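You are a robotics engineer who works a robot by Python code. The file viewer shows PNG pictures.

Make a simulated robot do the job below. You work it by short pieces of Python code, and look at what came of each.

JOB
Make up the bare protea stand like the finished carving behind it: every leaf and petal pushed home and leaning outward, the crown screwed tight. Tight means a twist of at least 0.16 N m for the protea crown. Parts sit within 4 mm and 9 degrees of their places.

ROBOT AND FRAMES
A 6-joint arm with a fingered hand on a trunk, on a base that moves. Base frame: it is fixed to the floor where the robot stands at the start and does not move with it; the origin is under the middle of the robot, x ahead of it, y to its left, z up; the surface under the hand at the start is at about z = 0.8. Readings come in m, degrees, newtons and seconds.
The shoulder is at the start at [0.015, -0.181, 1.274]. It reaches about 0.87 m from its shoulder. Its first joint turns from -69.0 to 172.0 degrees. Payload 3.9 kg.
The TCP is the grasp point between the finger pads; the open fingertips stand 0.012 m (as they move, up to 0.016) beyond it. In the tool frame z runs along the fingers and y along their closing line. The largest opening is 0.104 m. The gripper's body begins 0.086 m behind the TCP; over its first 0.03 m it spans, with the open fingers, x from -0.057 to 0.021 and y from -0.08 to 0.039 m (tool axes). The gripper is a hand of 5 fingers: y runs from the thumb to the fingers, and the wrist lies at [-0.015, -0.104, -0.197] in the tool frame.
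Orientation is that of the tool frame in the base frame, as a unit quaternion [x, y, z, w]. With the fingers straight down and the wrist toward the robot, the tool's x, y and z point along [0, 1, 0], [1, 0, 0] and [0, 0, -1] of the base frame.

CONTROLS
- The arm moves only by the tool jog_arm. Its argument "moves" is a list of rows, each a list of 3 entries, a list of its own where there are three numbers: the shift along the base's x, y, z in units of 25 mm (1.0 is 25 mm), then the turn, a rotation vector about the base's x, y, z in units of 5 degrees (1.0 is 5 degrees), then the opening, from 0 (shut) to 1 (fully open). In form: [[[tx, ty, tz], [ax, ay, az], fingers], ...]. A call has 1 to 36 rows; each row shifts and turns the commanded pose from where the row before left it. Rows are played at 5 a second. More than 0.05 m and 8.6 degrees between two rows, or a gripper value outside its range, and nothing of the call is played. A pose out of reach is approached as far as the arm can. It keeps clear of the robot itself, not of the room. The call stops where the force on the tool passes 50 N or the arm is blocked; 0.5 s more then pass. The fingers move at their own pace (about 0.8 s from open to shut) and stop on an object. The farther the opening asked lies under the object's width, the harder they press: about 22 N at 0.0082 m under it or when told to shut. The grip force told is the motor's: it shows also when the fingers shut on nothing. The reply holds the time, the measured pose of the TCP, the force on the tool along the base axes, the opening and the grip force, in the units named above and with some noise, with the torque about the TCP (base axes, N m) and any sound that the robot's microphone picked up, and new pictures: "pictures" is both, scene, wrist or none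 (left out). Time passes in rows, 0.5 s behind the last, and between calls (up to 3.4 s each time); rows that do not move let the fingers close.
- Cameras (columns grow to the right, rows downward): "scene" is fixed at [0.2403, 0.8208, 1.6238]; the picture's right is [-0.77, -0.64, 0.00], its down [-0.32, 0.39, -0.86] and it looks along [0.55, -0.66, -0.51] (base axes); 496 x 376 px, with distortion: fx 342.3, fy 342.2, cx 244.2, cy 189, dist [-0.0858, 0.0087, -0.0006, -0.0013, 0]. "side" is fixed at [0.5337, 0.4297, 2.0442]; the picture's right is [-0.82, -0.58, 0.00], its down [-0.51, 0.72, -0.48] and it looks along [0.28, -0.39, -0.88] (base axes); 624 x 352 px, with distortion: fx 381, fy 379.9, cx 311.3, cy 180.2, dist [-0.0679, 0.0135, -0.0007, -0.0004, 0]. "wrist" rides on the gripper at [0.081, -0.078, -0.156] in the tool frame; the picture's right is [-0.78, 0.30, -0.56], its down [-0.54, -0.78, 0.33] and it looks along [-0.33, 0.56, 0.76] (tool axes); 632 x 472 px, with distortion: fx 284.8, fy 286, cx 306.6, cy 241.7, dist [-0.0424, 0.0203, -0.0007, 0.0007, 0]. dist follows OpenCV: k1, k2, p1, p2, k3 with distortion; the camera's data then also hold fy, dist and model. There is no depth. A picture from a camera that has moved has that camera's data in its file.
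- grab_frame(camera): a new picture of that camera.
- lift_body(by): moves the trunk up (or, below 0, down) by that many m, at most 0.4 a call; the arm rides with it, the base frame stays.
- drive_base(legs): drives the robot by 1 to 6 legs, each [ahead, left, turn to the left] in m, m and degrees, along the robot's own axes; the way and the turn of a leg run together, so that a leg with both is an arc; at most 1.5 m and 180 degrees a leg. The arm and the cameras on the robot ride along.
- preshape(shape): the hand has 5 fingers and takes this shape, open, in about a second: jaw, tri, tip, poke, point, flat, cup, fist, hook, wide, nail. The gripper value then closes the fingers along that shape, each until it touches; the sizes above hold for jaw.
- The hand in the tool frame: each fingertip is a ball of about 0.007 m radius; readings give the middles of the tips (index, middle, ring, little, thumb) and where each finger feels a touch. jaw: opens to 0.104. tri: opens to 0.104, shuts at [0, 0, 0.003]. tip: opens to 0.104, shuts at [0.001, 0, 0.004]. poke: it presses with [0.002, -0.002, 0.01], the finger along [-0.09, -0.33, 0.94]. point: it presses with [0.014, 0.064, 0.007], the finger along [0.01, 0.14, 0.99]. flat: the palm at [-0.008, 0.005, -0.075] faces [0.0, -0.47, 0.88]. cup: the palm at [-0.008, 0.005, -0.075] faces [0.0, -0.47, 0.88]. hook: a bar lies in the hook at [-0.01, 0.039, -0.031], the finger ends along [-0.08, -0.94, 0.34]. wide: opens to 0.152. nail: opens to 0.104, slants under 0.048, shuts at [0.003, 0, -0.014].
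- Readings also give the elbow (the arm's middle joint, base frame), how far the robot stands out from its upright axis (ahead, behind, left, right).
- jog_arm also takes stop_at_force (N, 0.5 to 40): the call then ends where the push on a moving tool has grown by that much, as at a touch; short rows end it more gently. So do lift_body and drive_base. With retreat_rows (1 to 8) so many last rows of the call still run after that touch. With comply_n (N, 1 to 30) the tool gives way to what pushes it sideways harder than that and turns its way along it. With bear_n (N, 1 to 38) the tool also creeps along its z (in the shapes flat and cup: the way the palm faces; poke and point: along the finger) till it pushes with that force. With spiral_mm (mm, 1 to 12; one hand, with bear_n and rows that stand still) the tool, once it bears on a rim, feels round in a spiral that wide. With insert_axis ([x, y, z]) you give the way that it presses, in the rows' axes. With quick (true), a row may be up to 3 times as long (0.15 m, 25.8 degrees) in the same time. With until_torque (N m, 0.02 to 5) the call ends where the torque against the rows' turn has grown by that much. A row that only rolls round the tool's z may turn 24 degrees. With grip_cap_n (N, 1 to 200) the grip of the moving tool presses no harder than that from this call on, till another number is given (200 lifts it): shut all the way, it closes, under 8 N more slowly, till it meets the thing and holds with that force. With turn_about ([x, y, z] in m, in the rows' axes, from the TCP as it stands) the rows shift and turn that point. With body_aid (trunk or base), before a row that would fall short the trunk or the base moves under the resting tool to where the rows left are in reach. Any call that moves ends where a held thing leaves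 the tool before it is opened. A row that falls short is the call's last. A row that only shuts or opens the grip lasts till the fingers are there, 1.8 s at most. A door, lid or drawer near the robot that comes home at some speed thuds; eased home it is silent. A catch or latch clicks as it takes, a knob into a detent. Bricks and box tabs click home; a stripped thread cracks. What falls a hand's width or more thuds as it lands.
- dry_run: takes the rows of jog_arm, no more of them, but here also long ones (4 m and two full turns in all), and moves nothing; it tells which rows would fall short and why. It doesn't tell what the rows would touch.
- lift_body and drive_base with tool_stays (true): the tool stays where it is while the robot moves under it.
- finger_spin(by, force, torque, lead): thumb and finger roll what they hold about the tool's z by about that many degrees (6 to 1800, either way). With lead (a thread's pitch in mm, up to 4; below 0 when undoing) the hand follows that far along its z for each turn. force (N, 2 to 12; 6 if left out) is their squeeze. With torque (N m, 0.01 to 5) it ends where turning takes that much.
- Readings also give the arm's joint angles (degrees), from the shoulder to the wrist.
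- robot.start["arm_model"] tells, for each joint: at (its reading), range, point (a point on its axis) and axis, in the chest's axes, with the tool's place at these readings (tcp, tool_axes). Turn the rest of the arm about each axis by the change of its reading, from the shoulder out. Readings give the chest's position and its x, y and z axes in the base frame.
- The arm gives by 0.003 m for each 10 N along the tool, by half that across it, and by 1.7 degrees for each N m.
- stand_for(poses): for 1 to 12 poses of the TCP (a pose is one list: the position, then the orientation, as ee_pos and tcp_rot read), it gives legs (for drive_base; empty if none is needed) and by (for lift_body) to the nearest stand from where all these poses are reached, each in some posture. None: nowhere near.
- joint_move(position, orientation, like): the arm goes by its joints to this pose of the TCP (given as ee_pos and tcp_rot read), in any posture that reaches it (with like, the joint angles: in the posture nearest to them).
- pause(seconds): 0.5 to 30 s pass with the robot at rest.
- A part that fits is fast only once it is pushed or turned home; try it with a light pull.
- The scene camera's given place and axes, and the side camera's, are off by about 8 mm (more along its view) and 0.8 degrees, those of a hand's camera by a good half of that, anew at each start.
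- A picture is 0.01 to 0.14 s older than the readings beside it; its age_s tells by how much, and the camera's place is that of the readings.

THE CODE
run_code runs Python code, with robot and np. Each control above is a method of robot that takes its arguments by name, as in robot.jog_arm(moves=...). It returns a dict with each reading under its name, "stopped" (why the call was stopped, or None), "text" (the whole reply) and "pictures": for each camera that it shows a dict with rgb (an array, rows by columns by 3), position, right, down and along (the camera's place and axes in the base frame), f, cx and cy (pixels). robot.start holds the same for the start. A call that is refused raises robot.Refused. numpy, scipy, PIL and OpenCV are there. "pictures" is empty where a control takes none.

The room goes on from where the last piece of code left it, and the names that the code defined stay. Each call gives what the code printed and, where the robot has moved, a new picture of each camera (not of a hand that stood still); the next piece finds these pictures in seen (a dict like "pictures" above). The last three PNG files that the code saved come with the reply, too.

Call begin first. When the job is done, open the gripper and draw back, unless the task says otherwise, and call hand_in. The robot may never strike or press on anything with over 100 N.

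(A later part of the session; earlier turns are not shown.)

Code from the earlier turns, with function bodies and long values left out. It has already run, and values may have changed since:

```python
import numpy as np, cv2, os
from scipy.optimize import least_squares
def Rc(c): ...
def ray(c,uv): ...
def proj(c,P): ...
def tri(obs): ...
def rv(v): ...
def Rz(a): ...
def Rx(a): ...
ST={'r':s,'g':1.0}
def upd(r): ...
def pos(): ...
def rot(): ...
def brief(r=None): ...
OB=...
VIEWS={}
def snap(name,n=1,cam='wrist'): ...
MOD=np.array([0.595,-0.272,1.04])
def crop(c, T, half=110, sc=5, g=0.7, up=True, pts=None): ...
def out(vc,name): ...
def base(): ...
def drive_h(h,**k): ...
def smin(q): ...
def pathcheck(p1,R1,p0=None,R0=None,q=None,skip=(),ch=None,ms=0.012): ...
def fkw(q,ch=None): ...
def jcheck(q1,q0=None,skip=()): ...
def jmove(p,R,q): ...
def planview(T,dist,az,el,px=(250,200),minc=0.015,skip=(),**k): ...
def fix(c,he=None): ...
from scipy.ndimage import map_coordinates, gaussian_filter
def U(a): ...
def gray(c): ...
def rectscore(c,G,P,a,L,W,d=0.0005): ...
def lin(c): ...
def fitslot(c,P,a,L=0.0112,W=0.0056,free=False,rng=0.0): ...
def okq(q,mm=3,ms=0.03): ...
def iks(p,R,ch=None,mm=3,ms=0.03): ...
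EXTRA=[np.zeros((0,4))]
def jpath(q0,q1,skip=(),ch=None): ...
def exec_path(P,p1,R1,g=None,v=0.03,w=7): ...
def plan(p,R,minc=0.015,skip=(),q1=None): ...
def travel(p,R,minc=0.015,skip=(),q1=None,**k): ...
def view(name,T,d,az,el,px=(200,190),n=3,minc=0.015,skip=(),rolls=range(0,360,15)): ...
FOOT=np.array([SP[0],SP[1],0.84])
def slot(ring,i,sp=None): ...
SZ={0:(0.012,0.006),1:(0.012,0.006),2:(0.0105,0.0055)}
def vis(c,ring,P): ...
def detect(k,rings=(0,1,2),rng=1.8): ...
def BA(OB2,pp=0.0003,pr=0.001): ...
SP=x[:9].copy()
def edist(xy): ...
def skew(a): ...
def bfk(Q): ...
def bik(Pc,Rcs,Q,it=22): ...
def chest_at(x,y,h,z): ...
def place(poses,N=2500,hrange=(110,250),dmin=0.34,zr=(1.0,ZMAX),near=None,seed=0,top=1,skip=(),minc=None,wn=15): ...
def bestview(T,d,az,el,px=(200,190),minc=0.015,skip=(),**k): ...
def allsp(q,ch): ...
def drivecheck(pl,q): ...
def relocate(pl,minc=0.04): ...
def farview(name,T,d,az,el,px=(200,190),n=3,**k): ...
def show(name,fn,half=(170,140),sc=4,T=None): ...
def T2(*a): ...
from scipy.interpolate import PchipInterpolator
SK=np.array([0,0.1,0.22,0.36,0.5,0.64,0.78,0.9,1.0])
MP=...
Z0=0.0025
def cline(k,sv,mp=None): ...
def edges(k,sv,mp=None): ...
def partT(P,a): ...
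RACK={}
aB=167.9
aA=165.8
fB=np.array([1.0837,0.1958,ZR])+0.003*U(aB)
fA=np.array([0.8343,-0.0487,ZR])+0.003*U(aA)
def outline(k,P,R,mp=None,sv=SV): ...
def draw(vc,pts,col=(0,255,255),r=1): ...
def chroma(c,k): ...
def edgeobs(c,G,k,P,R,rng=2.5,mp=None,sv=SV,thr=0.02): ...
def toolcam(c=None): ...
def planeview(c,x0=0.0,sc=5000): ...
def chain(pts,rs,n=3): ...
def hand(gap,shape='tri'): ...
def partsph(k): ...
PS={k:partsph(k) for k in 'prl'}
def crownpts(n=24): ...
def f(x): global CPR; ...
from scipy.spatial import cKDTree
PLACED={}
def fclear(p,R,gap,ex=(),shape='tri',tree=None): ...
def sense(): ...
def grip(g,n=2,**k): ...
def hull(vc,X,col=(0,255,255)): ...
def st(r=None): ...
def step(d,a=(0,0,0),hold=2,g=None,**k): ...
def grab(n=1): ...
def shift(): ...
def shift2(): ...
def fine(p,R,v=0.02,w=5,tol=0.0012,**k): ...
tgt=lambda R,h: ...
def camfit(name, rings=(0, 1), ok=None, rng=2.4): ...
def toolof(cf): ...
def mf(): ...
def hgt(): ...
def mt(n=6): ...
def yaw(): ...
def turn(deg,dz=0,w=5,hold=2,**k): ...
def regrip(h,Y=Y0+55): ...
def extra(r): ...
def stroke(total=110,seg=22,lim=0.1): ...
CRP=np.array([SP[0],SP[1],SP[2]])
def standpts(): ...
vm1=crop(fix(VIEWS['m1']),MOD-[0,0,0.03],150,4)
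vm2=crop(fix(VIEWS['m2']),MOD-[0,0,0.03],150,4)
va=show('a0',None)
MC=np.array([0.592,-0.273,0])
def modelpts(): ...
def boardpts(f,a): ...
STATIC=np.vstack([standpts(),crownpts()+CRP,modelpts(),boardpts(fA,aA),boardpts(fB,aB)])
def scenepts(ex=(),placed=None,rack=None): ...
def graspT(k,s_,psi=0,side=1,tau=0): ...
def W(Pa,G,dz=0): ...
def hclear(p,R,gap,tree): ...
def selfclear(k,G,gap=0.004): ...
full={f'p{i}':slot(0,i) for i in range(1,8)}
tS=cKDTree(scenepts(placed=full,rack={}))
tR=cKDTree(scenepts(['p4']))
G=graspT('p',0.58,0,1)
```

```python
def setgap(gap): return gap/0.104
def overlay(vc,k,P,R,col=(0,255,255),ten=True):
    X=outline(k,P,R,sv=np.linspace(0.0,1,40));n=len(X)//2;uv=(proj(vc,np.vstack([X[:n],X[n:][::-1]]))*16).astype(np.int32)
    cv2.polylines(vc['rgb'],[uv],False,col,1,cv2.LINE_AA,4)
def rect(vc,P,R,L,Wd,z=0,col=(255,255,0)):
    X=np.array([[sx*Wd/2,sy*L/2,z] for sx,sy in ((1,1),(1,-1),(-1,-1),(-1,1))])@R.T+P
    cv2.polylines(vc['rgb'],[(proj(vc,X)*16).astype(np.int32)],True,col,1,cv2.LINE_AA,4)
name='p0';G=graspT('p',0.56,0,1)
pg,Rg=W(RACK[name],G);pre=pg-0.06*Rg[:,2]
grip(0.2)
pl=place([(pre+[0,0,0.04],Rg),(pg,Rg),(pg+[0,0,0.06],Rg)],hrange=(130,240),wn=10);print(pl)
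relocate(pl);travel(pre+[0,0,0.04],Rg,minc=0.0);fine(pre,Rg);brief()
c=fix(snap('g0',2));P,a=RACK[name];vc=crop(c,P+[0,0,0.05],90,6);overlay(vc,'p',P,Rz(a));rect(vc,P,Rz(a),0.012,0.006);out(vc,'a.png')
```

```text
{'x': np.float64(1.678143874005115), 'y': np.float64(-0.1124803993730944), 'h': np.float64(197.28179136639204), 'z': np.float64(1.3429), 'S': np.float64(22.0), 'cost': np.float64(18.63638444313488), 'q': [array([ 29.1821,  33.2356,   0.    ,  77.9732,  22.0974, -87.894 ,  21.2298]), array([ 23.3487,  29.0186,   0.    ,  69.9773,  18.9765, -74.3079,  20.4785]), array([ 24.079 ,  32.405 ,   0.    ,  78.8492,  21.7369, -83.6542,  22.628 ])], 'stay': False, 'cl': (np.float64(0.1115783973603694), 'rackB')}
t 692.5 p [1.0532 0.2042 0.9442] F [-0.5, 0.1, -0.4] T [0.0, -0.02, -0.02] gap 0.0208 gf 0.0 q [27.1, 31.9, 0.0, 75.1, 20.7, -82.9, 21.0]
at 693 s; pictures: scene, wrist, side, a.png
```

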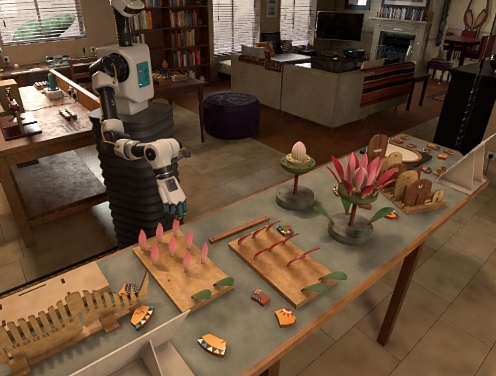

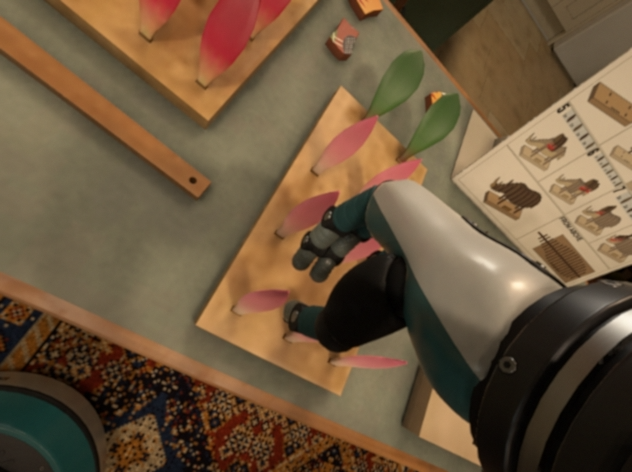

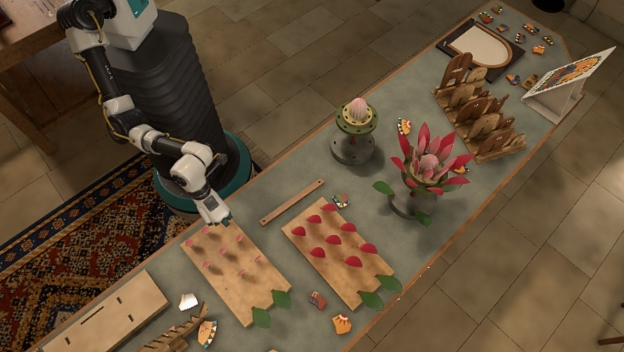

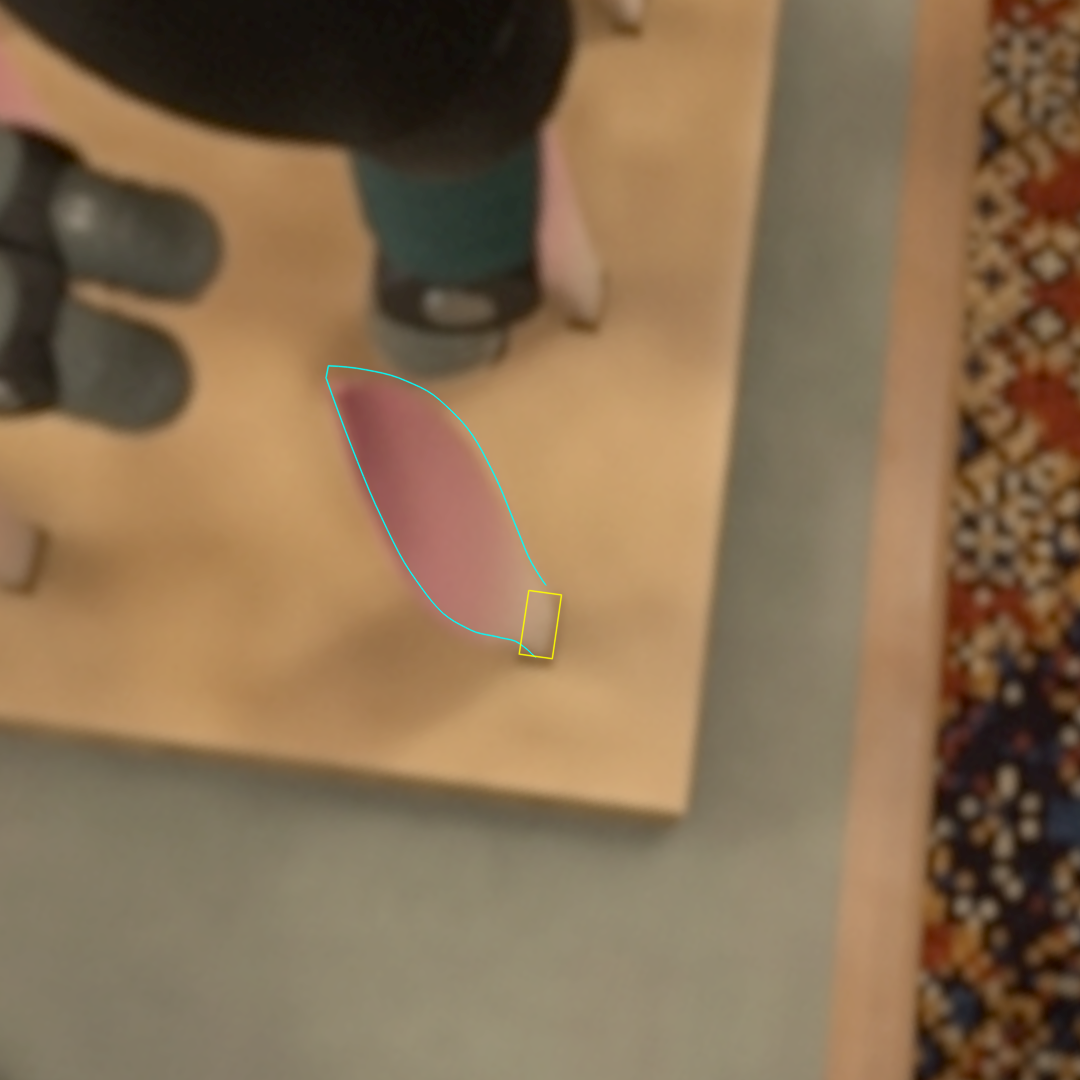

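```python
fine(pg,Rg,v=0.012,stop_at_force=4);brief();ca=snap('g1',2)
grip(0.08,2);print(mf(),ST['r'].get('touch'))
grip(0.0,3);print(ST['r']['text']);cb=snap('g2',2)
for i in range(6):
    step((0,0,1.5 if i<3 else 4),hold=3);print(np.round((pos()-pg)*1000,1),mf(),ST['r']['torque'],extra(ST['r']))
step((0,0,15),hold=3);cc=snap('g3',3);print(ST['r']['text'])
def toolcrop(c,G,T=(0,0,0.02),half=(55,55),sc=8,g=0.7):
    # picture in the frame of the held part (nominal)
    tc=toolcam(c);d=dict(tc);d['position']=G[0]+G[1]@tc['position'];d['right'],d['down'],d['along']=(G[1]@Rc(tc)).T
    return crop(d,np.array(T),half,sc,g)
ims=[]
for c in (ca,cb,cc):
    vc=toolcrop(c,G,half=(35,55),sc=7);overlay(vc,'p',np.zeros(3),np.eye(3));rect(vc,np.zeros(3),np.eye(3),0.012,0.006);ims.append(vc['rgb'])
out(np.hstack(ims),'a.png')
```

```text
t 697.1 p [1.0654 0.2009 0.8874] F [0.1, -0.7, 0.9] T [-0.04, 0.0, -0.02] gap 0.0208 gf 0.1 q [22.9, 29.3, 0.0, 71.5, 18.6, -75.0, 21.2]  
[ 0.43  0.07 -0.02] None
time_s: 700.0
ee_pos: [1.0656, 0.2008, 0.8871]
tcp_rot: [-0.626, 0.77, -0.095, 0.079]
ft_force: [0.6, -0.2, 0.6]
mean force: [-0.1, 0.09, 0.21]
torque: [0.04, 0.03, 0.01]
finger_gap: 0.0005
grasp_force: 18.2
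shape: tri
fingertips: [[0.0092, 0.006, 0.0042], [-0.009, 0.0062, 0.0033], [-0.0249, -0.0057, -0.0631], [-0.0376, -0.0064, -0.0684], [-0.0005, -0.0083, 0.003]]
touch: [[0.0081, 0.0016, 0.0033], [-0.0083, 0.0022, 0.0042], -, -, [-0.0007, -0.0033, 0.003]]
joint angles: [22.9, 29.3, 0.0, 71.6, 18.5, -75.0, 21.2]
elbow: [1.4351, 0.1726, 1.0851]
joints allow a turn about the tool's z of: [70.0, -60.0]
trunk travel left (down, up): [-0.441, 0.016]
robot x, y, heading: [1.6788, -0.1103, -162.1]
stands out: [0.551, 0.306, 0.292, 0.557]
chest position: [1.7054, -0.0961, 1.3438]
chest axes: [[-0.9524, -0.3049, -0.002], [0.3049, -0.9524, 0.0035], [-0.003, 0.0027, 1.0]]
stops so far: 1
[-0.5  0.3  0.5] [-0.3   0.19  0.19] [0.02, -0.02, 0.01] []
[1.  0.4 5.2] [-0.15  0.    0.07] [0.0, 0.0, 0.03] []
[0.6 1.7 5.7] [-0.14  0.09 -0.36] [-0.01, 0.02, 0.01] []
[0.1 1.3 9.5] [-0.03  0.22 -0.02] [0.02, 0.02, -0.01] []
[-0.9  0.9 13.3] [ 0.03  0.31 -0.14] [-0.01, 0.02, 0.02] []
[ 0.2  2.2 18.1] [-0.06 -0.03  0.36] [0.0, 0.01, 0.03] []
time_s: 707.2
ee_pos: [1.0648, 0.2005, 0.9221]
tcp_rot: [-0.626, 0.771, -0.095, 0.078]
ft_force: [-0.2, 0.5, 0.9]
mean force: [-0.11, 0.37, 0.15]
torque: [-0.03, 0.01, -0.02]
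finger_gap: 0.0
grasp_force: 21.5
shape: tri
fingertips: [[0.0088, 0.0063, 0.0043], [-0.0078, 0.0062, 0.0025], [-0.0263, -0.0049, -0.0661], [-0.0368, -0.0058, -0.071], [0.0001, -0.0084, 0.0028]]
touch: [[0.0094, 0.0024, 0.0038], [-0.0063, 0.0019, 0.0026], -, -, [-0.0005, -0.0031, 0.0027]]
joint angles: [23.1, 31.4, 0.0, 76.7, 20.3, -80.2, 22.4]
elbow: [1.4324, 0.183, 1.0905]
joints allow a turn about the tool's z of: [80.0, -70.0]
trunk travel left (down, up): [-0.441, 0.016]
robot x, y, heading: [1.6788, -0.1103, -162.1]
stands out: [0.551, 0.306, 0.292, 0.558]
chest position: [1.7054, -0.0961, 1.3438]
chest axes: [[-0.9524, -0.3049, -0.002], [0.3049, -0.9524, 0.0035], [-0.003, 0.0027, 1.0]]
stops so far: 1
at 707 s; pictures: scene, wrist, side, a.png
```

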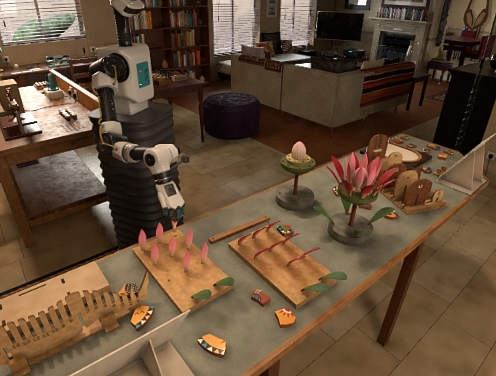

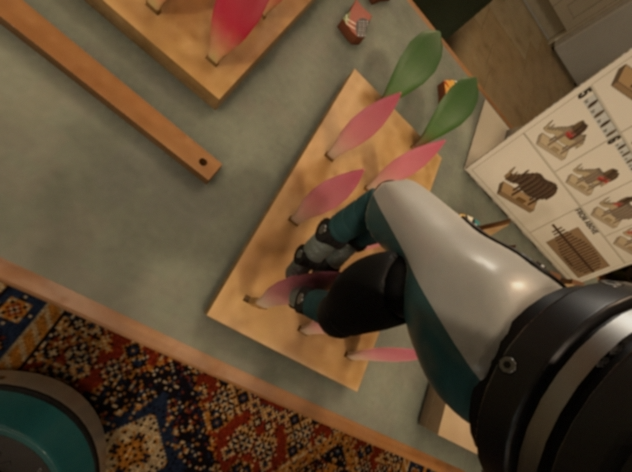

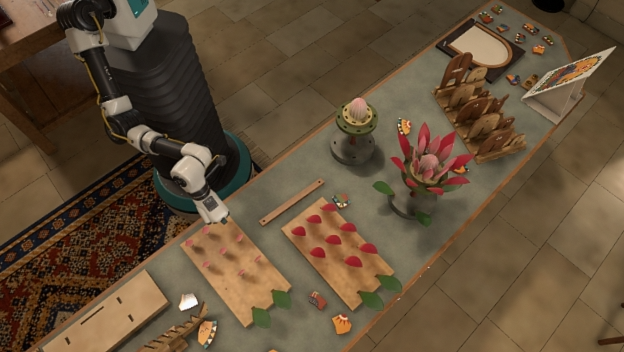

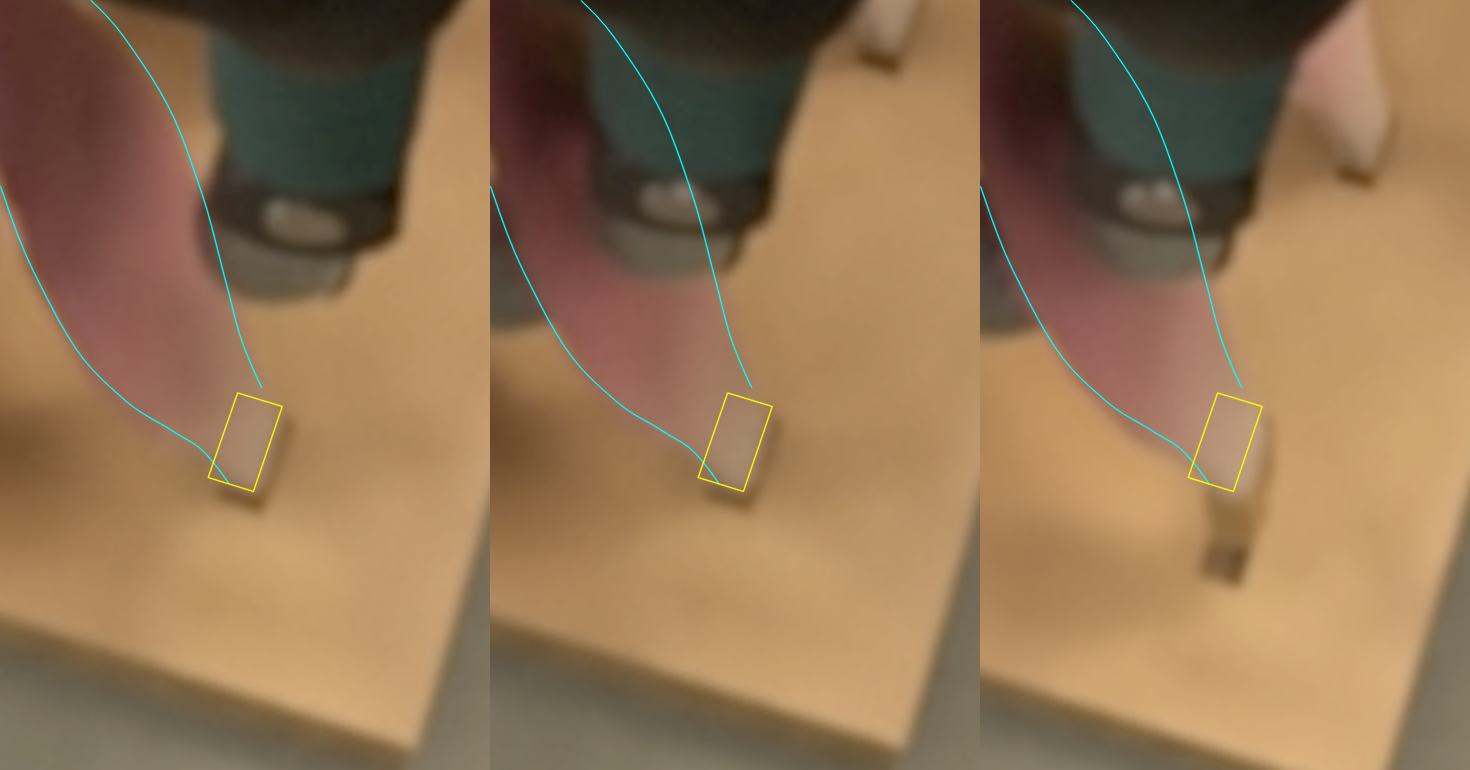

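```python
HELD=dict(name=name,G=G);rk=RACK.pop(name)
def setextra(k,G):
    X=np.vstack([PS[k][:26:4],[[0,0,-0.007],[0,0,-0.013]]]);EXTRA[0]=np.c_[(X-G[0])@G[1],np.r_[np.full(7,0.016),0.008,0.008]]
setextra('p',G)
fine(pos()+[0,-0.06,0.09],rot());cd=snap('g4',6)
S=slot(0,4);pi_,Ri=W(S,G)
pl=place([(pi_+[0,0,0.11],Ri),(pi_,Ri)],N=5000,hrange=(130,250),wn=5);print(pl)
relocate(pl);travel(pi_+[0,0,0.11],Ri,minc=0.005);fine(pi_+[0,0,0.03],Ri,stop_at_force=3);brief();ce=snap('g5',6)
ims=[]
for c in (cd,ce):
    vc=toolcrop(c,G,T=(0,0,0),half=(30,36),sc=12);rect(vc,np.zeros(3),np.eye(3),0.012,0.006,col=(0,255,255));draw(vc,[[0,0,-z] for z in (0,0.005,0.01,0.015,0.02)]);ims.append(vc['rgb'])
out(np.hstack(ims),'a.png')
```

```text
{'x': np.float64(1.5502420138757609), 'y': np.float64(-0.19164784431320037), 'h': np.float64(221.76475326723653), 'z': np.float64(1.345), 'S': np.float64(16.808259110980288), 'cost': np.float64(14.842353524495552), 'q': [array([ 72.0811,  11.345 ,   0.    ,  47.5084,  -2.8161, -98.1917,  15.9672]), array([ 60.8739,  11.3475,   0.    ,  48.5366,  -1.2224, -88.295 ,  17.9554])], 'stay': False, 'cl': (np.float64(0.13225834678869938), 'crown')}
t 723.2 p [ 0.8305 -0.3494  1.1108] F [-0.2, -0.3, -0.3] T [0.01, 0.0, -0.01] gap 0.0001 gf 21.2 q [62.7, 11.8, 0.0, 52.2, -1.3, -93.3, 17.2]
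at 723 s; pictures: scene, wrist, side, a.png
```

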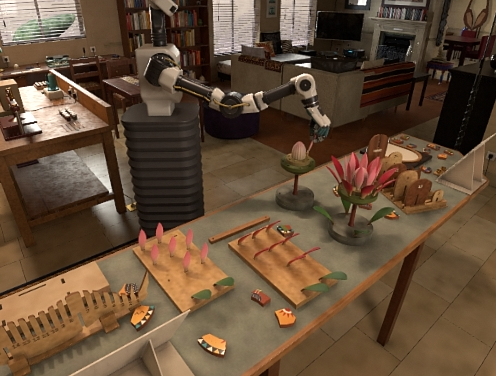

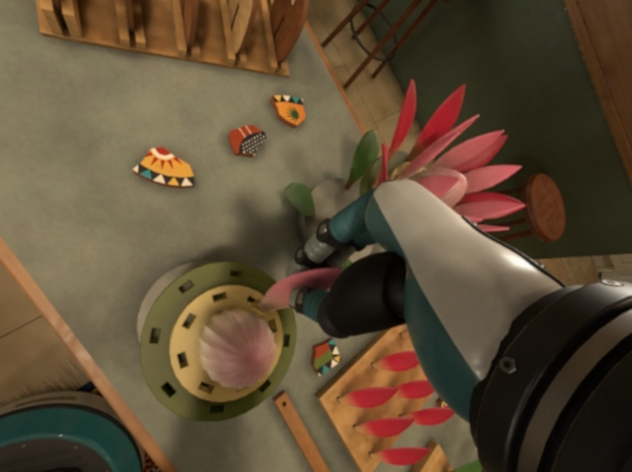

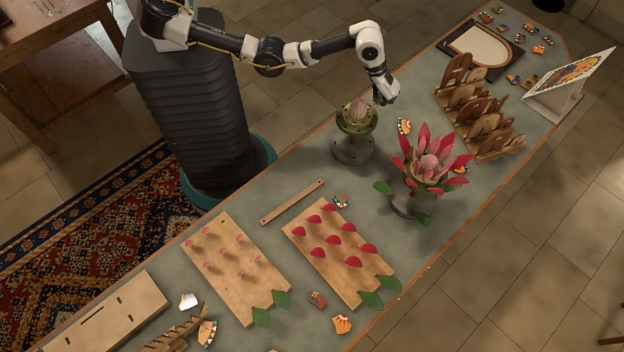

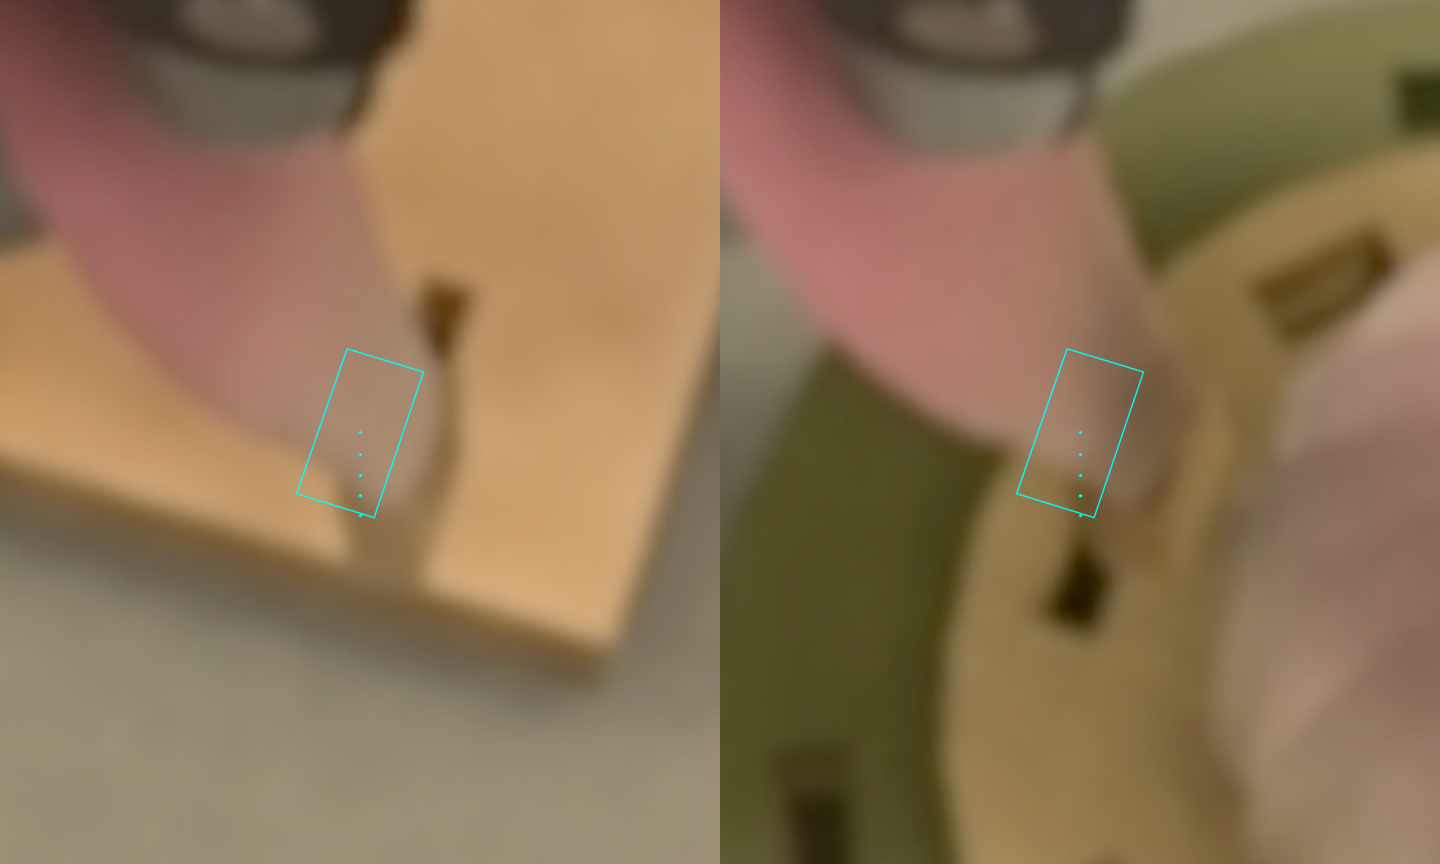

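```python
fine(pi_+[0,0,0.06],Ri);fine(pi_+[-0.03,-0.07,0.06],Ri);cs=[snap('g6',6)];print(ST['r']['fingertips'],ST['r']['touch'])
upd(robot.pause(seconds=10));cs.append(snap('g7',6));print(ST['r']['fingertips'],ST['r']['touch'])
def enh(im,lo=1,hi=99):
    a=im.astype(float);l=np.percentile(a,lo,axis=(0,1));h=np.percentile(a,hi,axis=(0,1));return np.clip((a-l)/(h-l)*255,0,255).astype(np.uint8)
ims=[]
for c in cs:
    vc=toolcrop(c,G,T=(0,0,0),half=(30,36),sc=12);vc['rgb']=enh(vc['rgb']);rect(vc,np.zeros(3),np.eye(3),0.012,0.006,col=(0,255,255));draw(vc,[[0,0,-z] for z in (0,0.005,0.01,0.015,0.02)]);ims.append(vc['rgb'])
out(np.hstack(ims),'a.png')
```

```text
[[0.008, 0.0067, 0.0045], [-0.0076, 0.0047, 0.0028], [-0.0263, -0.0049, -0.0661], [-0.0368, -0.0058, -0.071], [-0.0001, -0.0074, 0.0026]] [[0.0077, 0.0019, 0.004], [-0.0071, 0.0016, 0.0027], None, None, [-0.0007, -0.0028, 0.003]]
[[0.009, 0.007, 0.0044], [-0.0076, 0.0047, 0.0028], [-0.0263, -0.0049, -0.0661], [-0.0368, -0.0058, -0.071], [-0.0001, -0.0071, 0.0031]] [[0.0076, 0.0027, 0.0035], [-0.0066, 0.0025, 0.0026], None, None, [0.0, -0.0027, 0.0031]]
at 738 s; pictures: scene, wrist, side, a.png
```

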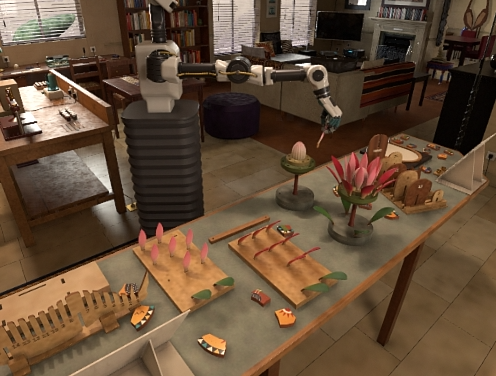

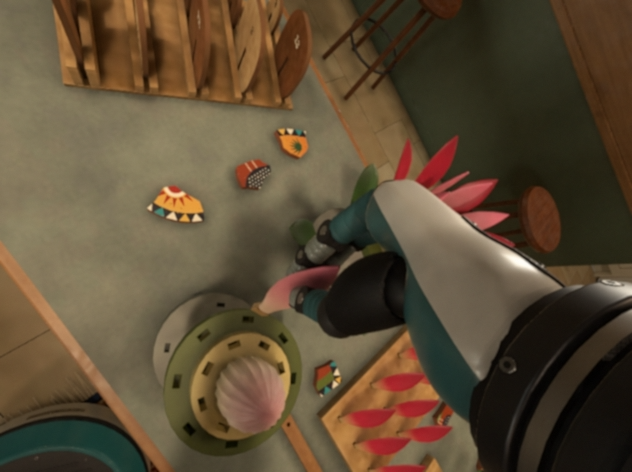

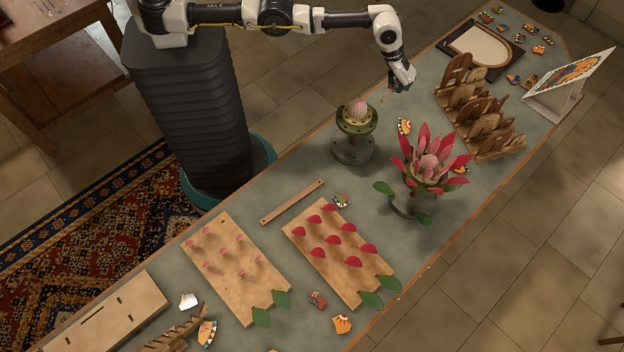

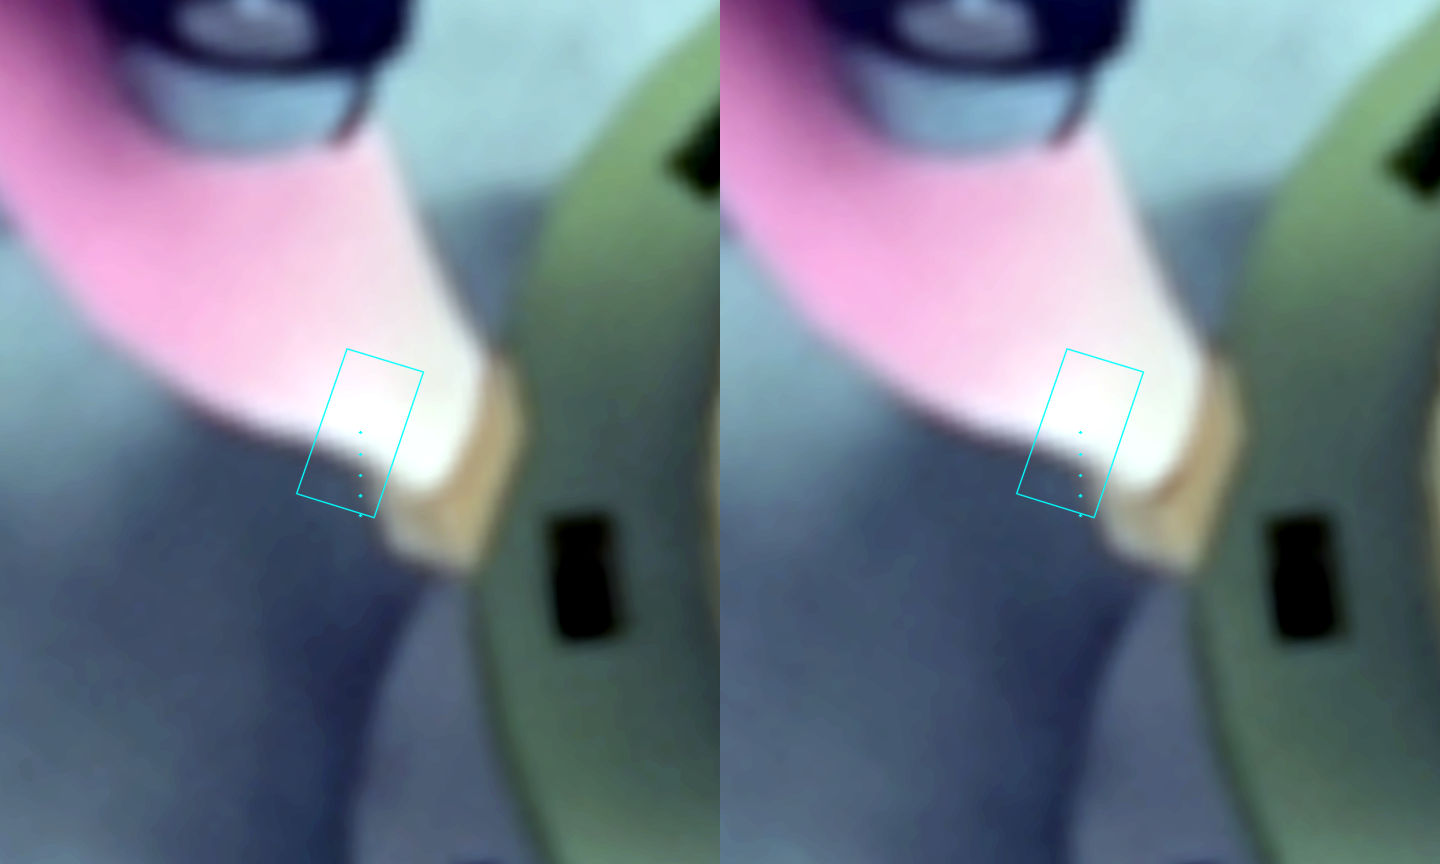

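```python
MP['p'][2]=105.5
TEN={'p':np.array([11.4,5.4,14.0,2.5]),'r':np.array([11.4,5.4,14.0,2.5]),'l':np.array([10.0,4.8,14.0,2.5])}  # length,width,depth,top
def partcam(c,G):
    tc=toolcam(c);d=dict(tc);d['position']=G[0]+G[1]@tc['position'];d['right'],d['down'],d['along']=(G[1]@Rc(tc)).T;return d
def perturb(x,G):
    R=rv(np.radians(x[3:6]));return G[0]+x[:3]/1000-R@G[0],R
def tenedges(ten,C):
    L,Wd,H,top=ten/1000;sx=np.sign(C[0]);sy=np.sign(C[1]);v=lambda a,b,z:np.array([a*sx*Wd/2,b*sy*L/2,z])
    return [(v(1,1,-H),v(1,-1,-H),7),(v(1,1,-H),v(-1,1,-H),4),(v(-1,1,-H),v(-1,1,-0.001),4),(v(1,-1,-H),v(1,-1,0.0),4)]
def samples(k,ten,C,smax):
    sv=np.linspace(0.05,smax,22);a,b=edges(k,sv);a2,b2=edges(k,sv+0.003)
    X=[a,b];D=[a2-a,b2-b];w=[np.ones(44)]
    for p,q,n in tenedges(ten,C):
        t=np.linspace(0.18,0.82,n)[:,None];X.append(p+(q-p)*t);D.append(np.tile((q-p)/np.linalg.norm(q-p)*3e-4,(n,1)));w.append(np.full(n,2.0))
    return np.vstack(X),np.vstack(D),np.concatenate(w)
def occl(pc,G,X,gap=0.002):
    H=hand(gap);Hc=H[:,:3]@G[1].T+G[0];C=pc['position'];d=X-C;D=np.linalg.norm(d,axis=1);d=d/D[:,None]
    t=d@(Hc-C).T;dist=np.sqrt(np.maximum(((Hc-C)**2).sum(1)[None]-t*t,0));near=(np.linalg.norm(Hc-C,axis=1)>0.06)[None]
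    return ((dist<H[:,3][None]+0.0022)&(t<D[:,None])&near).any(1)
def colgrad(I,uv,nr,d=0.7):
    a=np.stack([map_coordinates(I[...,j],(uv+d*nr).reshape(-1,2).T[::-1],order=1)-map_coordinates(I[...,j],(uv-d*nr).reshape(-1,2).T[::-1],order=1) for j in range(3)],-1)
    return np.linalg.norm(a,axis=-1).reshape(uv.shape[:-1])
def feat(c):
    I=np.log(c['rgb'].astype(float)+12);return np.stack([I.mean(2),2.0*(I[...,0]-I[...,1]),1.5*(I[...,1]-I[...,2])],-1)
SIG=np.array([0.8,0.8,1.0,3,6,3.])
def track(c,k,G,x0=None,smax=0.62,grid=8,free=False,sig=None,useten=True,xp=None):
    pc=partcam(c,G);I=feat(c);x=np.zeros(6) if x0 is None else np.array(x0,float);ten=TEN[k].copy();sig=SIG if sig is None else sig;xp=np.zeros(6) if xp is None else xp
    def geo(x,ten):
        X,D,w=samples(k,ten,pc['position'],smax);t,R=perturb(x,G);X=X@R.T+t;uv=proj(pc,X);du=proj(pc,X+D@R.T)-uv
        nr=np.c_[du[:,1],-du[:,0]];nr/=np.linalg.norm(nr,axis=1,keepdims=True)
        if not useten: w[44:]=0
        return X,uv,nr,w
    X,uv,nr,w=geo(x,ten);w=w*~occl(pc,G,X)
    if grid:
        best=(-1,x);th=cline(k,[0.5])[1][0];nn=np.array([np.cos(th),0,-np.sin(th)])
        for a in np.arange(-grid,grid+.1,0.8):
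            for b in np.arange(-grid/2,grid/2+.1,1.0):
                xx=x+np.r_[0,0,0,a*np.array([0,1,0])+b*nn];_,u2,n2,_=geo(xx,ten);sc_=(w*np.minimum(colgrad(I,u2,n2,0.9),0.25)).sum()
                if sc_>best[0]: best=(sc_,xx)
        x=best[1]
    for rng in (2.0,1.5,1.25):
        X,uv,nr,w=geo(x,ten);w=w*~occl(pc,G,X);ts=np.arange(-rng-0.5,rng+0.51,0.25)
        g=gaussian_filter(colgrad(I,uv[:,None]+ts[None,:,None]*nr[:,None],nr[:,None]),(0,1.3));m=g.argmax(1);j=np.arange(len(m));gm=g[j,m]
        ok=(m>0)&(m<len(ts)-1)&(gm>0.035)&(w>0);m=np.clip(m,1,len(ts)-2)
        dd=0.5*(g[j,m-1]-g[j,m+1])/(g[j,m-1]-2*g[j,m]+g[j,m+1]-1e-9);tg=uv+(ts[m]+0.25*dd)[:,None]*nr;ww=(w*np.minimum(gm/0.12,1))[ok]
        def f(z):
            tn=np.r_[z[6:9],ten[3]] if free else ten
            return np.r_[((geo(z[:6],tn)[1]-tg)*nr).sum(1)[ok]*ww/0.5,(z[:6]-xp)/sig,(z[6:]-TEN[k][:len(z)-6])/2]
        so=least_squares(f,np.r_[x,ten[:3]] if free else x,loss='soft_l1');x=so.x[:6]
        if free: ten[:3]=so.x[6:]
    res=((geo(x,ten)[1]-tg)*nr).sum(1);t,R=perturb(x,G)
    return dict(x=x,t=t,R=R,ten=ten,n=int(ok[:44].sum()),nt=int(ok[44:].sum()),rms=float(np.median(np.abs(res[ok]))),tip=(t+R@[0,0,-ten[2]/1000]+[0,0,ten[2]/1000])*1000,tg=tg[ok],pc=pc)
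def tshow(c,k,G,tr,half=(30,36),sc=11,T=(0,0,0),slotP=None):
    vc=toolcrop(c,G,T=T,half=half,sc=sc);vc['rgb']=enh(vc['rgb']);overlay(vc,k,tr['t'],tr['R'],col=(0,200,255))
    for p,q,n in tenedges(tr['ten'],vc['position']): cv2.polylines(vc['rgb'],[(proj(vc,np.array([p,q])@tr['R'].T+tr['t'])*16).astype(np.int32)],False,(0,0,255),1,cv2.LINE_AA,4)
    draw(vc,[sum(ray(tr['pc'],u)[0:1])+ray(tr['pc'],u)[1]*0.25 for u in tr['tg']],(255,0,0),2)
    if slotP is not None: rect(vc,slotP[0],slotP[1],*SZ['prl'.index(k)],col=(0,255,0))
    return vc['rgb']
def tp(tr): print('x',np.round(tr['x'],1),'tip',np.round(tr['tip'],2),'ten',np.round(tr['ten'],1),tr['n'],tr['nt'],round(tr['rms'],2))
trs=[track(VIEWS[n],'p',G,free=(n in('g6','g7'))) for n in ('g3','g4','g5','g6','g7')]
for tr in trs: tp(tr)
out(np.hstack([tshow(VIEWS[n],'p',G,trs[i]) for i,n in ((2,'g5'),(4,'g7'))]),'a.png')
```

```text
x [-0.4  0.5 -0.1  2.3  2.5 -0.1] tip [-3.81  3.65  0.74] ten [11.4  5.4 14.   2.5] 30 17 0.15
x [-1.1  0.7 -0.5  0.3  2.2 -0.1] tip [-4.05  1.15  0.13] ten [11.4  5.4 14.   2.5] 26 15 0.15
x [-2.2  2.3 -0.1 -2.5  1.6 -2.9] tip [-4.37 -0.3   0.36] ten [11.4  5.4 14.   2.5] 21 18 0.38
x [-2.4  2.8 -0.2 -4.6  3.3 -3. ] tip [-7.1  -2.67  1.04] ten [12.   6.7 16.3  2.5] 30 19 0.13
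x [-2.2  2.8 -0.2 -4.4  3.5 -2.9] tip [-7.2  -2.44  1.11] ten [11.9  6.7 15.9  2.5] 29 19 0.13
at 738 s; pictures: a.png
```

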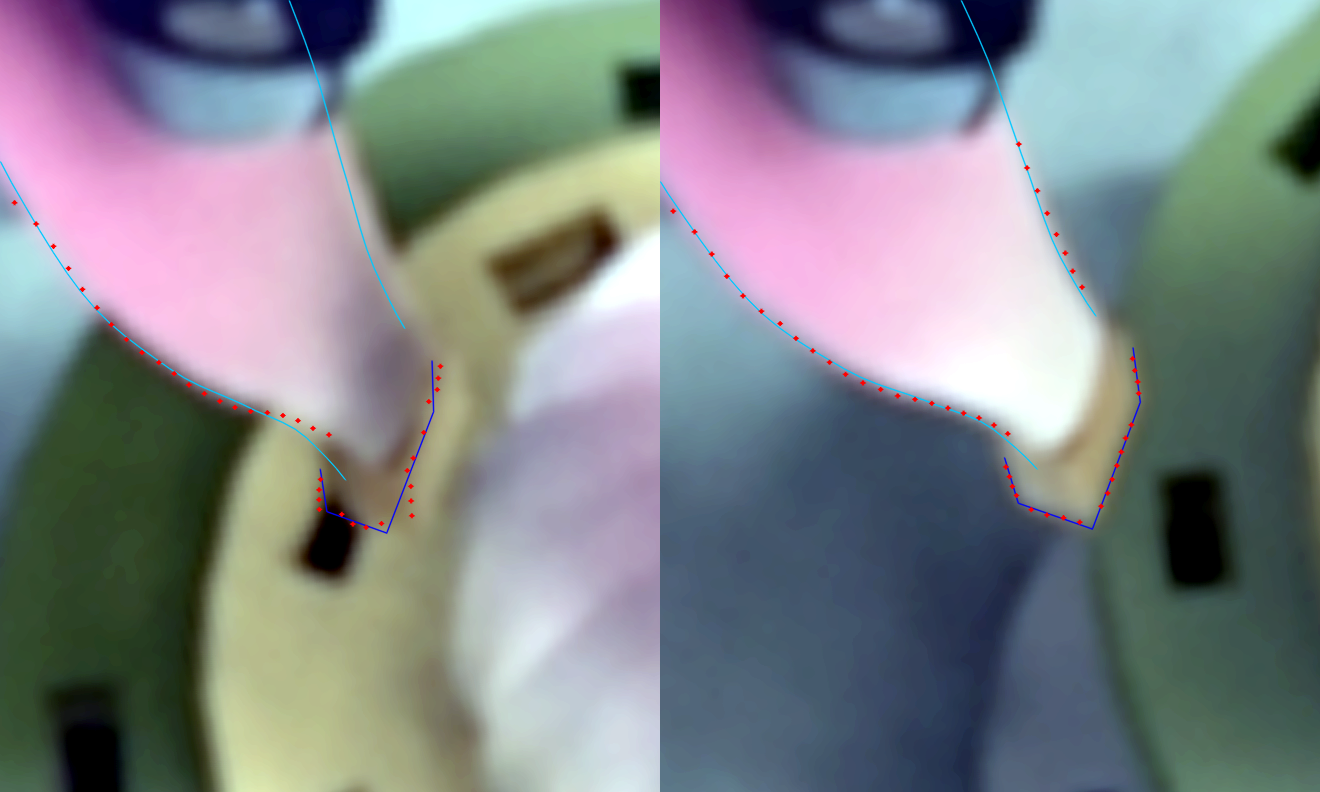

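```python
PHI=np.radians(np.arange(-90,91,10.))
# th0,th1,L, 9 half widths, 3 half thicknesses, camber, th2 (quadratic)
M2={k:np.r_[MP[k],2.4,2.4,1.2,0.0,0.0] for k in 'prl'}
SG=np.linspace(0,1.02,103)
def cl2(mp,sv):
    th=np.radians(mp[0]+(mp[1]-mp[0])*SG+mp[16]*(6*SG*SG-6*SG+1));ds=mp[2]/1000*0.01
    x=np.r_[0,np.cumsum(np.sin(0.5*(th[1:]+th[:-1])))]*ds;z=np.r_[0,np.cumsum(np.cos(0.5*(th[1:]+th[:-1])))]*ds+Z0
    return np.stack([np.interp(sv,SG,x),0*sv,np.interp(sv,SG,z)],-1),np.interp(sv,SG,th)
def sections(mp,sv):
    c,th=cl2(mp,sv);n=np.stack([np.cos(th),0*th,-np.sin(th)],-1);w=PchipInterpolator(SK,mp[3:12])(sv)/1000;b=np.interp(sv,[0,0.55,1],mp[12:15])/1000
    cs=np.abs(np.cos(PHI))**0.8;sn=np.sign(PHI)*np.abs(np.sin(PHI))**0.8;o=[]
    for sg in (1,-1):
        yy=w[:,None]*cs[None];o.append(c[:,None]+sg*yy[...,None]*np.array([0,1.,0])+(b[:,None]*sn[None]+mp[15]*(yy/0.015)**2/1000)[...,None]*n[:,None])
    return np.concatenate(o)
def silh(c,S,S2,t,R):
    n=len(S)//2;mid=len(PHI)//2;X=S@R.T+t;uv=proj(c,X.reshape(-1,3)).reshape(len(S),-1,2)
    du=proj(c,S2[:,mid]@R.T+t)-uv[:,mid];nr=np.c_[du[:,1],-du[:,0]];nr/=np.linalg.norm(nr,axis=1,keepdims=True)
    oth=np.r_[uv[n:,mid],uv[:n,mid]];wd=((uv[:,mid]-oth)*nr).sum(1);nr*=np.where(wd<0,-1,1)[:,None]
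    j=(uv*nr[:,None]).sum(2).argmax(1);i=np.arange(len(S));return X[i,j],uv[i,j],nr,np.abs(wd),j
def findedge(I,uv,nr,rng,pol=None):
    ts=np.arange(-rng-0.5,rng+0.51,0.25);pp=uv[:,None]+ts[None,:,None]*nr[:,None];N=nr[:,None]
    smp=lambda q:np.stack([map_coordinates(I[...,j],q.reshape(-1,2).T[::-1],order=1,mode='nearest') for j in range(3)],-1).reshape(*q.shape[:2],3)
    d=smp(pp-0.7*N)-smp(pp+0.7*N);lv=smp(pp).mean((1,2))+12
    d=np.stack([d.mean(2),1.6*(d[...,0]-d[...,1]),1.2*(d[...,1]-d[...,2])],-1)
    g=gaussian_filter(np.linalg.norm(d,axis=2),(0,1.3))/lv[:,None];m=g.argmax(1);j=np.arange(len(m));gm=g[j,m]
    ok=(m>0)&(m<len(ts)-1);m=np.clip(m,1,len(ts)-2)
    dd=np.clip(0.5*(g[j,m-1]-g[j,m+1])/(g[j,m-1]-2*g[j,m]+g[j,m+1]-1e-9),-1,1)
    return uv+(ts[m]+0.25*dd)[:,None]*nr,np.where(ok,gm,0)
RACK0=dict(RACK);RACK0['p0']=rk
use={'p':{'b0':range(8),'b1':[0,2],'b2':[3,4,7],'b4':[6,7],'cr0':[3,4,5,6,7],'cr1':[4,5,6,7],'cr3':[3,4,5,6,7],'g0':[0],'b3':[6]},'r':{'a0':[1,2,4,5],'a1':range(8),'a2':[6,7],'cr3':[2,5]},'l':{'b3':[0,1],'b4':[0,1],'a2':[2,3],'cr1':[0],'cr3':[0],'g0':[0,1]}}
SVF=np.linspace(0.04,0.96,30)
for k in 'prl':
    vns=list(use[k]);dv=np.zeros((len(vns),2));dp=np.zeros(3)
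    for it in range(3):
        ob=[];S=sections(M2[k],SVF);S2=sections(M2[k],SVF+0.004)
        for vi,vn in enumerate(vns):
            c=fix(VIEWS[vn]);I=c['rgb'].astype(float)
            for i in use[k][vn]:
                P,a=RACK0[k+str(i)];X,uv,nr,wd,j=silh(c,S,S2,P,Rz(a));tg,gm=findedge(I,uv+dv[vi],nr,2.5 if it==0 else 1.5)
                ok=(gm>0.06)&(wd>4)&(uv[:,0]>4)&(uv[:,1]>4)&(uv[:,1]<466)
                if ok.any(): ob.append((vi,c,P,Rz(a),np.where(ok)[0],j[ok],tg[ok],nr[ok]))
        m0=np.r_[MP[k],2.4,2.4,1.2,0,0];sg=np.r_[5,5,1.5,np.full(8,3.),0.5,0.5,0.3,0.5,1,3]
        def f(z):
            S=sections(z[:17],SVF);d=z[17:].reshape(-1,2)
            return np.r_[np.concatenate([((proj(c,S[i,j]@R.T+P)+d[vi]-tg)*nr).sum(1) for vi,c,P,R,i,j,tg,nr in ob])/0.5,(z[:17]-m0)/sg*2,z[17:]/0.25]
        so=least_squares(f,np.r_[M2[k],dv.ravel()],loss='soft_l1');M2[k]=so.x[:17];dv=so.x[17:].reshape(-1,2)
    print(k,np.round(M2[k],1),np.median(np.abs(so.fun))*0.5,cl2(M2[k],np.array([1.0]))[0]);print(np.round(dv,1).tolist())
```

```text
p [ 16.7  11.  104.8   5.3   6.4   9.6  12.8  14.1  13.2  10.    5.6   0.5   3.2   2.7   1.6  -0.5   0.4] 0.24166447742145022 [[0.0251 0.     0.1042]]
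[[-0.1, -0.6], [1.0, 0.3], [0.0, -1.2], [-0.0, 0.6], [-0.8, -1.3], [-0.4, -2.3], [0.9, -0.8], [-0.4, -0.6], [0.5, -0.7]]
r [ 26.3  52.8 113.4   4.9   8.4  13.9  18.2  19.9  18.7  14.    7.8   0.2   1.8   1.    1.2  -1.1   0.8] 0.18536479283581048 [[0.0715 0.     0.0892]]
[[1.0, -1.6], [-0.1, -0.0], [1.7, 0.1], [-0.2, 1.3]]
l [ 31.7  73.8 120.5   6.    6.5  10.7  16.9  22.4  24.5  21.6  14.6   0.7   2.4   2.    1.1  -1.1   3. ] 0.19486359793369312 [[0.0937 0.     0.0739]]
[[-0.7, -0.4], [-0.3, -0.2], [0.3, 0.0], [-0.1, -1.5], [-0.4, -0.1], [-1.0, -0.2]]
at 738 s; pictures: none, as the robot has not moved
```

```python
for k in 'prl': MP[k]=M2[k][:12].copy()
def cline(k,sv,mp=None): return cl2(M2[k],np.asarray(sv,float))
PS={k:partsph(k) for k in 'prl'}
TEN={'p':np.array([11.5,5.6,15.0,2.5]),'r':np.array([11.5,5.6,15.0,2.5]),'l':np.array([10.0,5.0,15.0,2.5])}
SIG=np.array([0.8,0.8,1.0,2.5,5,2.])
def track(c,k,G,x0=None,smin_=0.07,smax=0.75,grid=8,free=False,sig=None,tw=1.5,xp=None,gap=0.002,thr=0.05):
    pc=partcam(c,G);I=c['rgb'].astype(float);x=np.zeros(6) if x0 is None else np.array(x0,float);ten=TEN[k].copy();sig=SIG if sig is None else sig;xp=np.zeros(6) if xp is None else xp
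    sv=np.linspace(smin_,smax,28);S=sections(M2[k],sv);S2=sections(M2[k],sv+0.004);nb=56
    def tgeo(ten):
        X=[];D=[]
        for p,q,n in tenedges(ten,pc['position']):
            t=np.linspace(0.2,0.8,n)[:,None];X.append(p+(q-p)*t);D.append(np.tile((q-p)/np.linalg.norm(q-p)*3e-4,(n,1)))
        return np.vstack(X),np.vstack(D)
    def geo(x,ten):
        t,R=perturb(x,G);X,uv,nr,wd,j=silh(pc,S,S2,t,R);X2,D=tgeo(ten);X2=X2@R.T+t;u2=proj(pc,X2);du=proj(pc,X2+D@R.T)-u2
        n2=np.c_[du[:,1],-du[:,0]];n2/=np.linalg.norm(n2,axis=1,keepdims=True)
        return np.vstack([X,X2]),np.vstack([uv,u2]),np.vstack([nr,n2]),np.r_[np.ones(nb),np.full(len(u2),tw)],j
    if grid:
        X,uv,nr,w,j=geo(x,ten);w=w*~occl(pc,G,X,gap);F=feat(c);Xl=np.vstack([S[np.arange(nb),j],tgeo(ten)[0]])
        best=(-1,x);th=cline(k,[0.5])[1][0];nn=np.array([np.cos(th),0,-np.sin(th)])
        for a in np.arange(-grid,grid+.1,0.7):
            for b in np.arange(-grid/2,grid/2+.1,1.0):
                xx=x+np.r_[0,0,0,a*np.array([0,1,0])+b*nn];t,R=perturb(xx,G);sc_=(w*np.minimum(colgrad(F,proj(pc,Xl@R.T+t),nr,0.9),0.25)).sum()
                if sc_>best[0]: best=(sc_,xx)
        x=best[1]
    for rng in (2.0,1.5,1.25):
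        X,uv,nr,w,j=geo(x,ten);w=w*~occl(pc,G,X,gap);tg,gm=findedge(I,uv,nr,rng);ok=(gm>thr)&(w>0);ww=(w*np.minimum(gm/0.15,1))[ok];Xb=S[np.arange(nb),j]
        def rs(z):
            tn=np.r_[z[6:9],ten[3]] if free else ten;t,R=perturb(z[:6],G)
            return ((proj(pc,np.vstack([Xb,tgeo(tn)[0]])@R.T+t)-tg)*nr).sum(1)[ok]
        f=lambda z:np.r_[rs(z)*ww/0.5,(z[:6]-xp)/sig,(z[6:]-TEN[k][:len(z)-6])/2]
        so=least_squares(f,np.r_[x,ten[:3]] if free else x,loss='soft_l1');x=so.x[:6]
        if free: ten[:3]=so.x[6:]
    t,R=perturb(x,G)
    return dict(x=x,t=t,R=R,ten=ten,n=int(ok[:nb].sum()),nt=int(ok[nb:].sum()),rms=float(np.median(np.abs(rs(so.x)))) if ok.any() else 9,tip=(t+R@[0,0,-ten[2]/1000]+[0,0,ten[2]/1000])*1000,tg=tg[ok],pc=pc)
def overlay(vc,k,P,R,col=(0,255,255)):
    sv=np.linspace(0.01,0.99,50);uv=silh(vc,sections(M2[k],sv),sections(M2[k],sv+0.004),P,R)[1]
    cv2.polylines(vc['rgb'],[(np.vstack([uv[:50],uv[50:][::-1]])*16).astype(np.int32)],False,col,1,cv2.LINE_AA,4)
for n in ('g1','g2','g3','g4','g5','g6','g7'):
    print(n,end=' ');tp(track(VIEWS[n],'p',G,tw=0,gap=0.02 if n=='g1' else 0.002))
trs={n:track(VIEWS[n],'p',G,free=(n=='g7')) for n in ('g5','g7')}
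for tr in trs.values(): tp(tr)
out(np.hstack([tshow(VIEWS[n],'p',G,trs[n],half=(45,60),sc=8,T=(0.005,0,0.02)) for n in trs]),'a.png')
```

```text
g1 x [-1.3  0.7 -0.5  0.4 -0.1  0.1] tip [-1.2   1.25 -0.54] ten [11.5  5.6 15.   2.5] 32 0 0.21
g2 x [-1.2  0.2 -0.3  1.   0.2  0.7] tip [-1.38  1.35 -0.27] ten [11.5  5.6 15.   2.5] 35 0 0.22
g3 x [-0.6 -0.  -0.1  4.2  3.1  0.7] tip [-4.91  5.54  1.03] ten [11.5  5.6 15.   2.5] 35 0 0.13
g4 x [-0.8 -0.1 -0.1  2.8  3.9  0.5] tip [-6.24  3.55  1.25] ten [11.5  5.6 15.   2.5] 34 0 0.17
g5 x [-1.4  1.3 -0.5 -0.7  4.9 -1.2] tip [-8.11  0.81  1.11] ten [11.5  5.6 15.   2.5] 37 0 0.13
g6 x [-1.1  1.6 -0.5 -1.9  6.1 -0.5] tip [-9.41 -0.81  1.58] ten [11.5  5.6 15.   2.5] 37 0 0.09
g7 x [-1.1  1.7 -0.5 -1.9  6.1 -0.5] tip [-9.39 -0.83  1.57] ten [11.5  5.6 15.   2.5] 37 0 0.1
x [-2.3  1.4 -0.  -2.9  1.2 -6.2] tip [-4.17 -0.75  0.37] ten [11.5  5.6 15.   2.5] 35 19 0.3
x [-1.6  1.8 -0.1 -3.1  4.3 -2.7] tip [-7.41 -1.41  1.32] ten [11.5  6.4 12.7  2.5] 36 19 0.11
at 738 s; pictures: a.png
```

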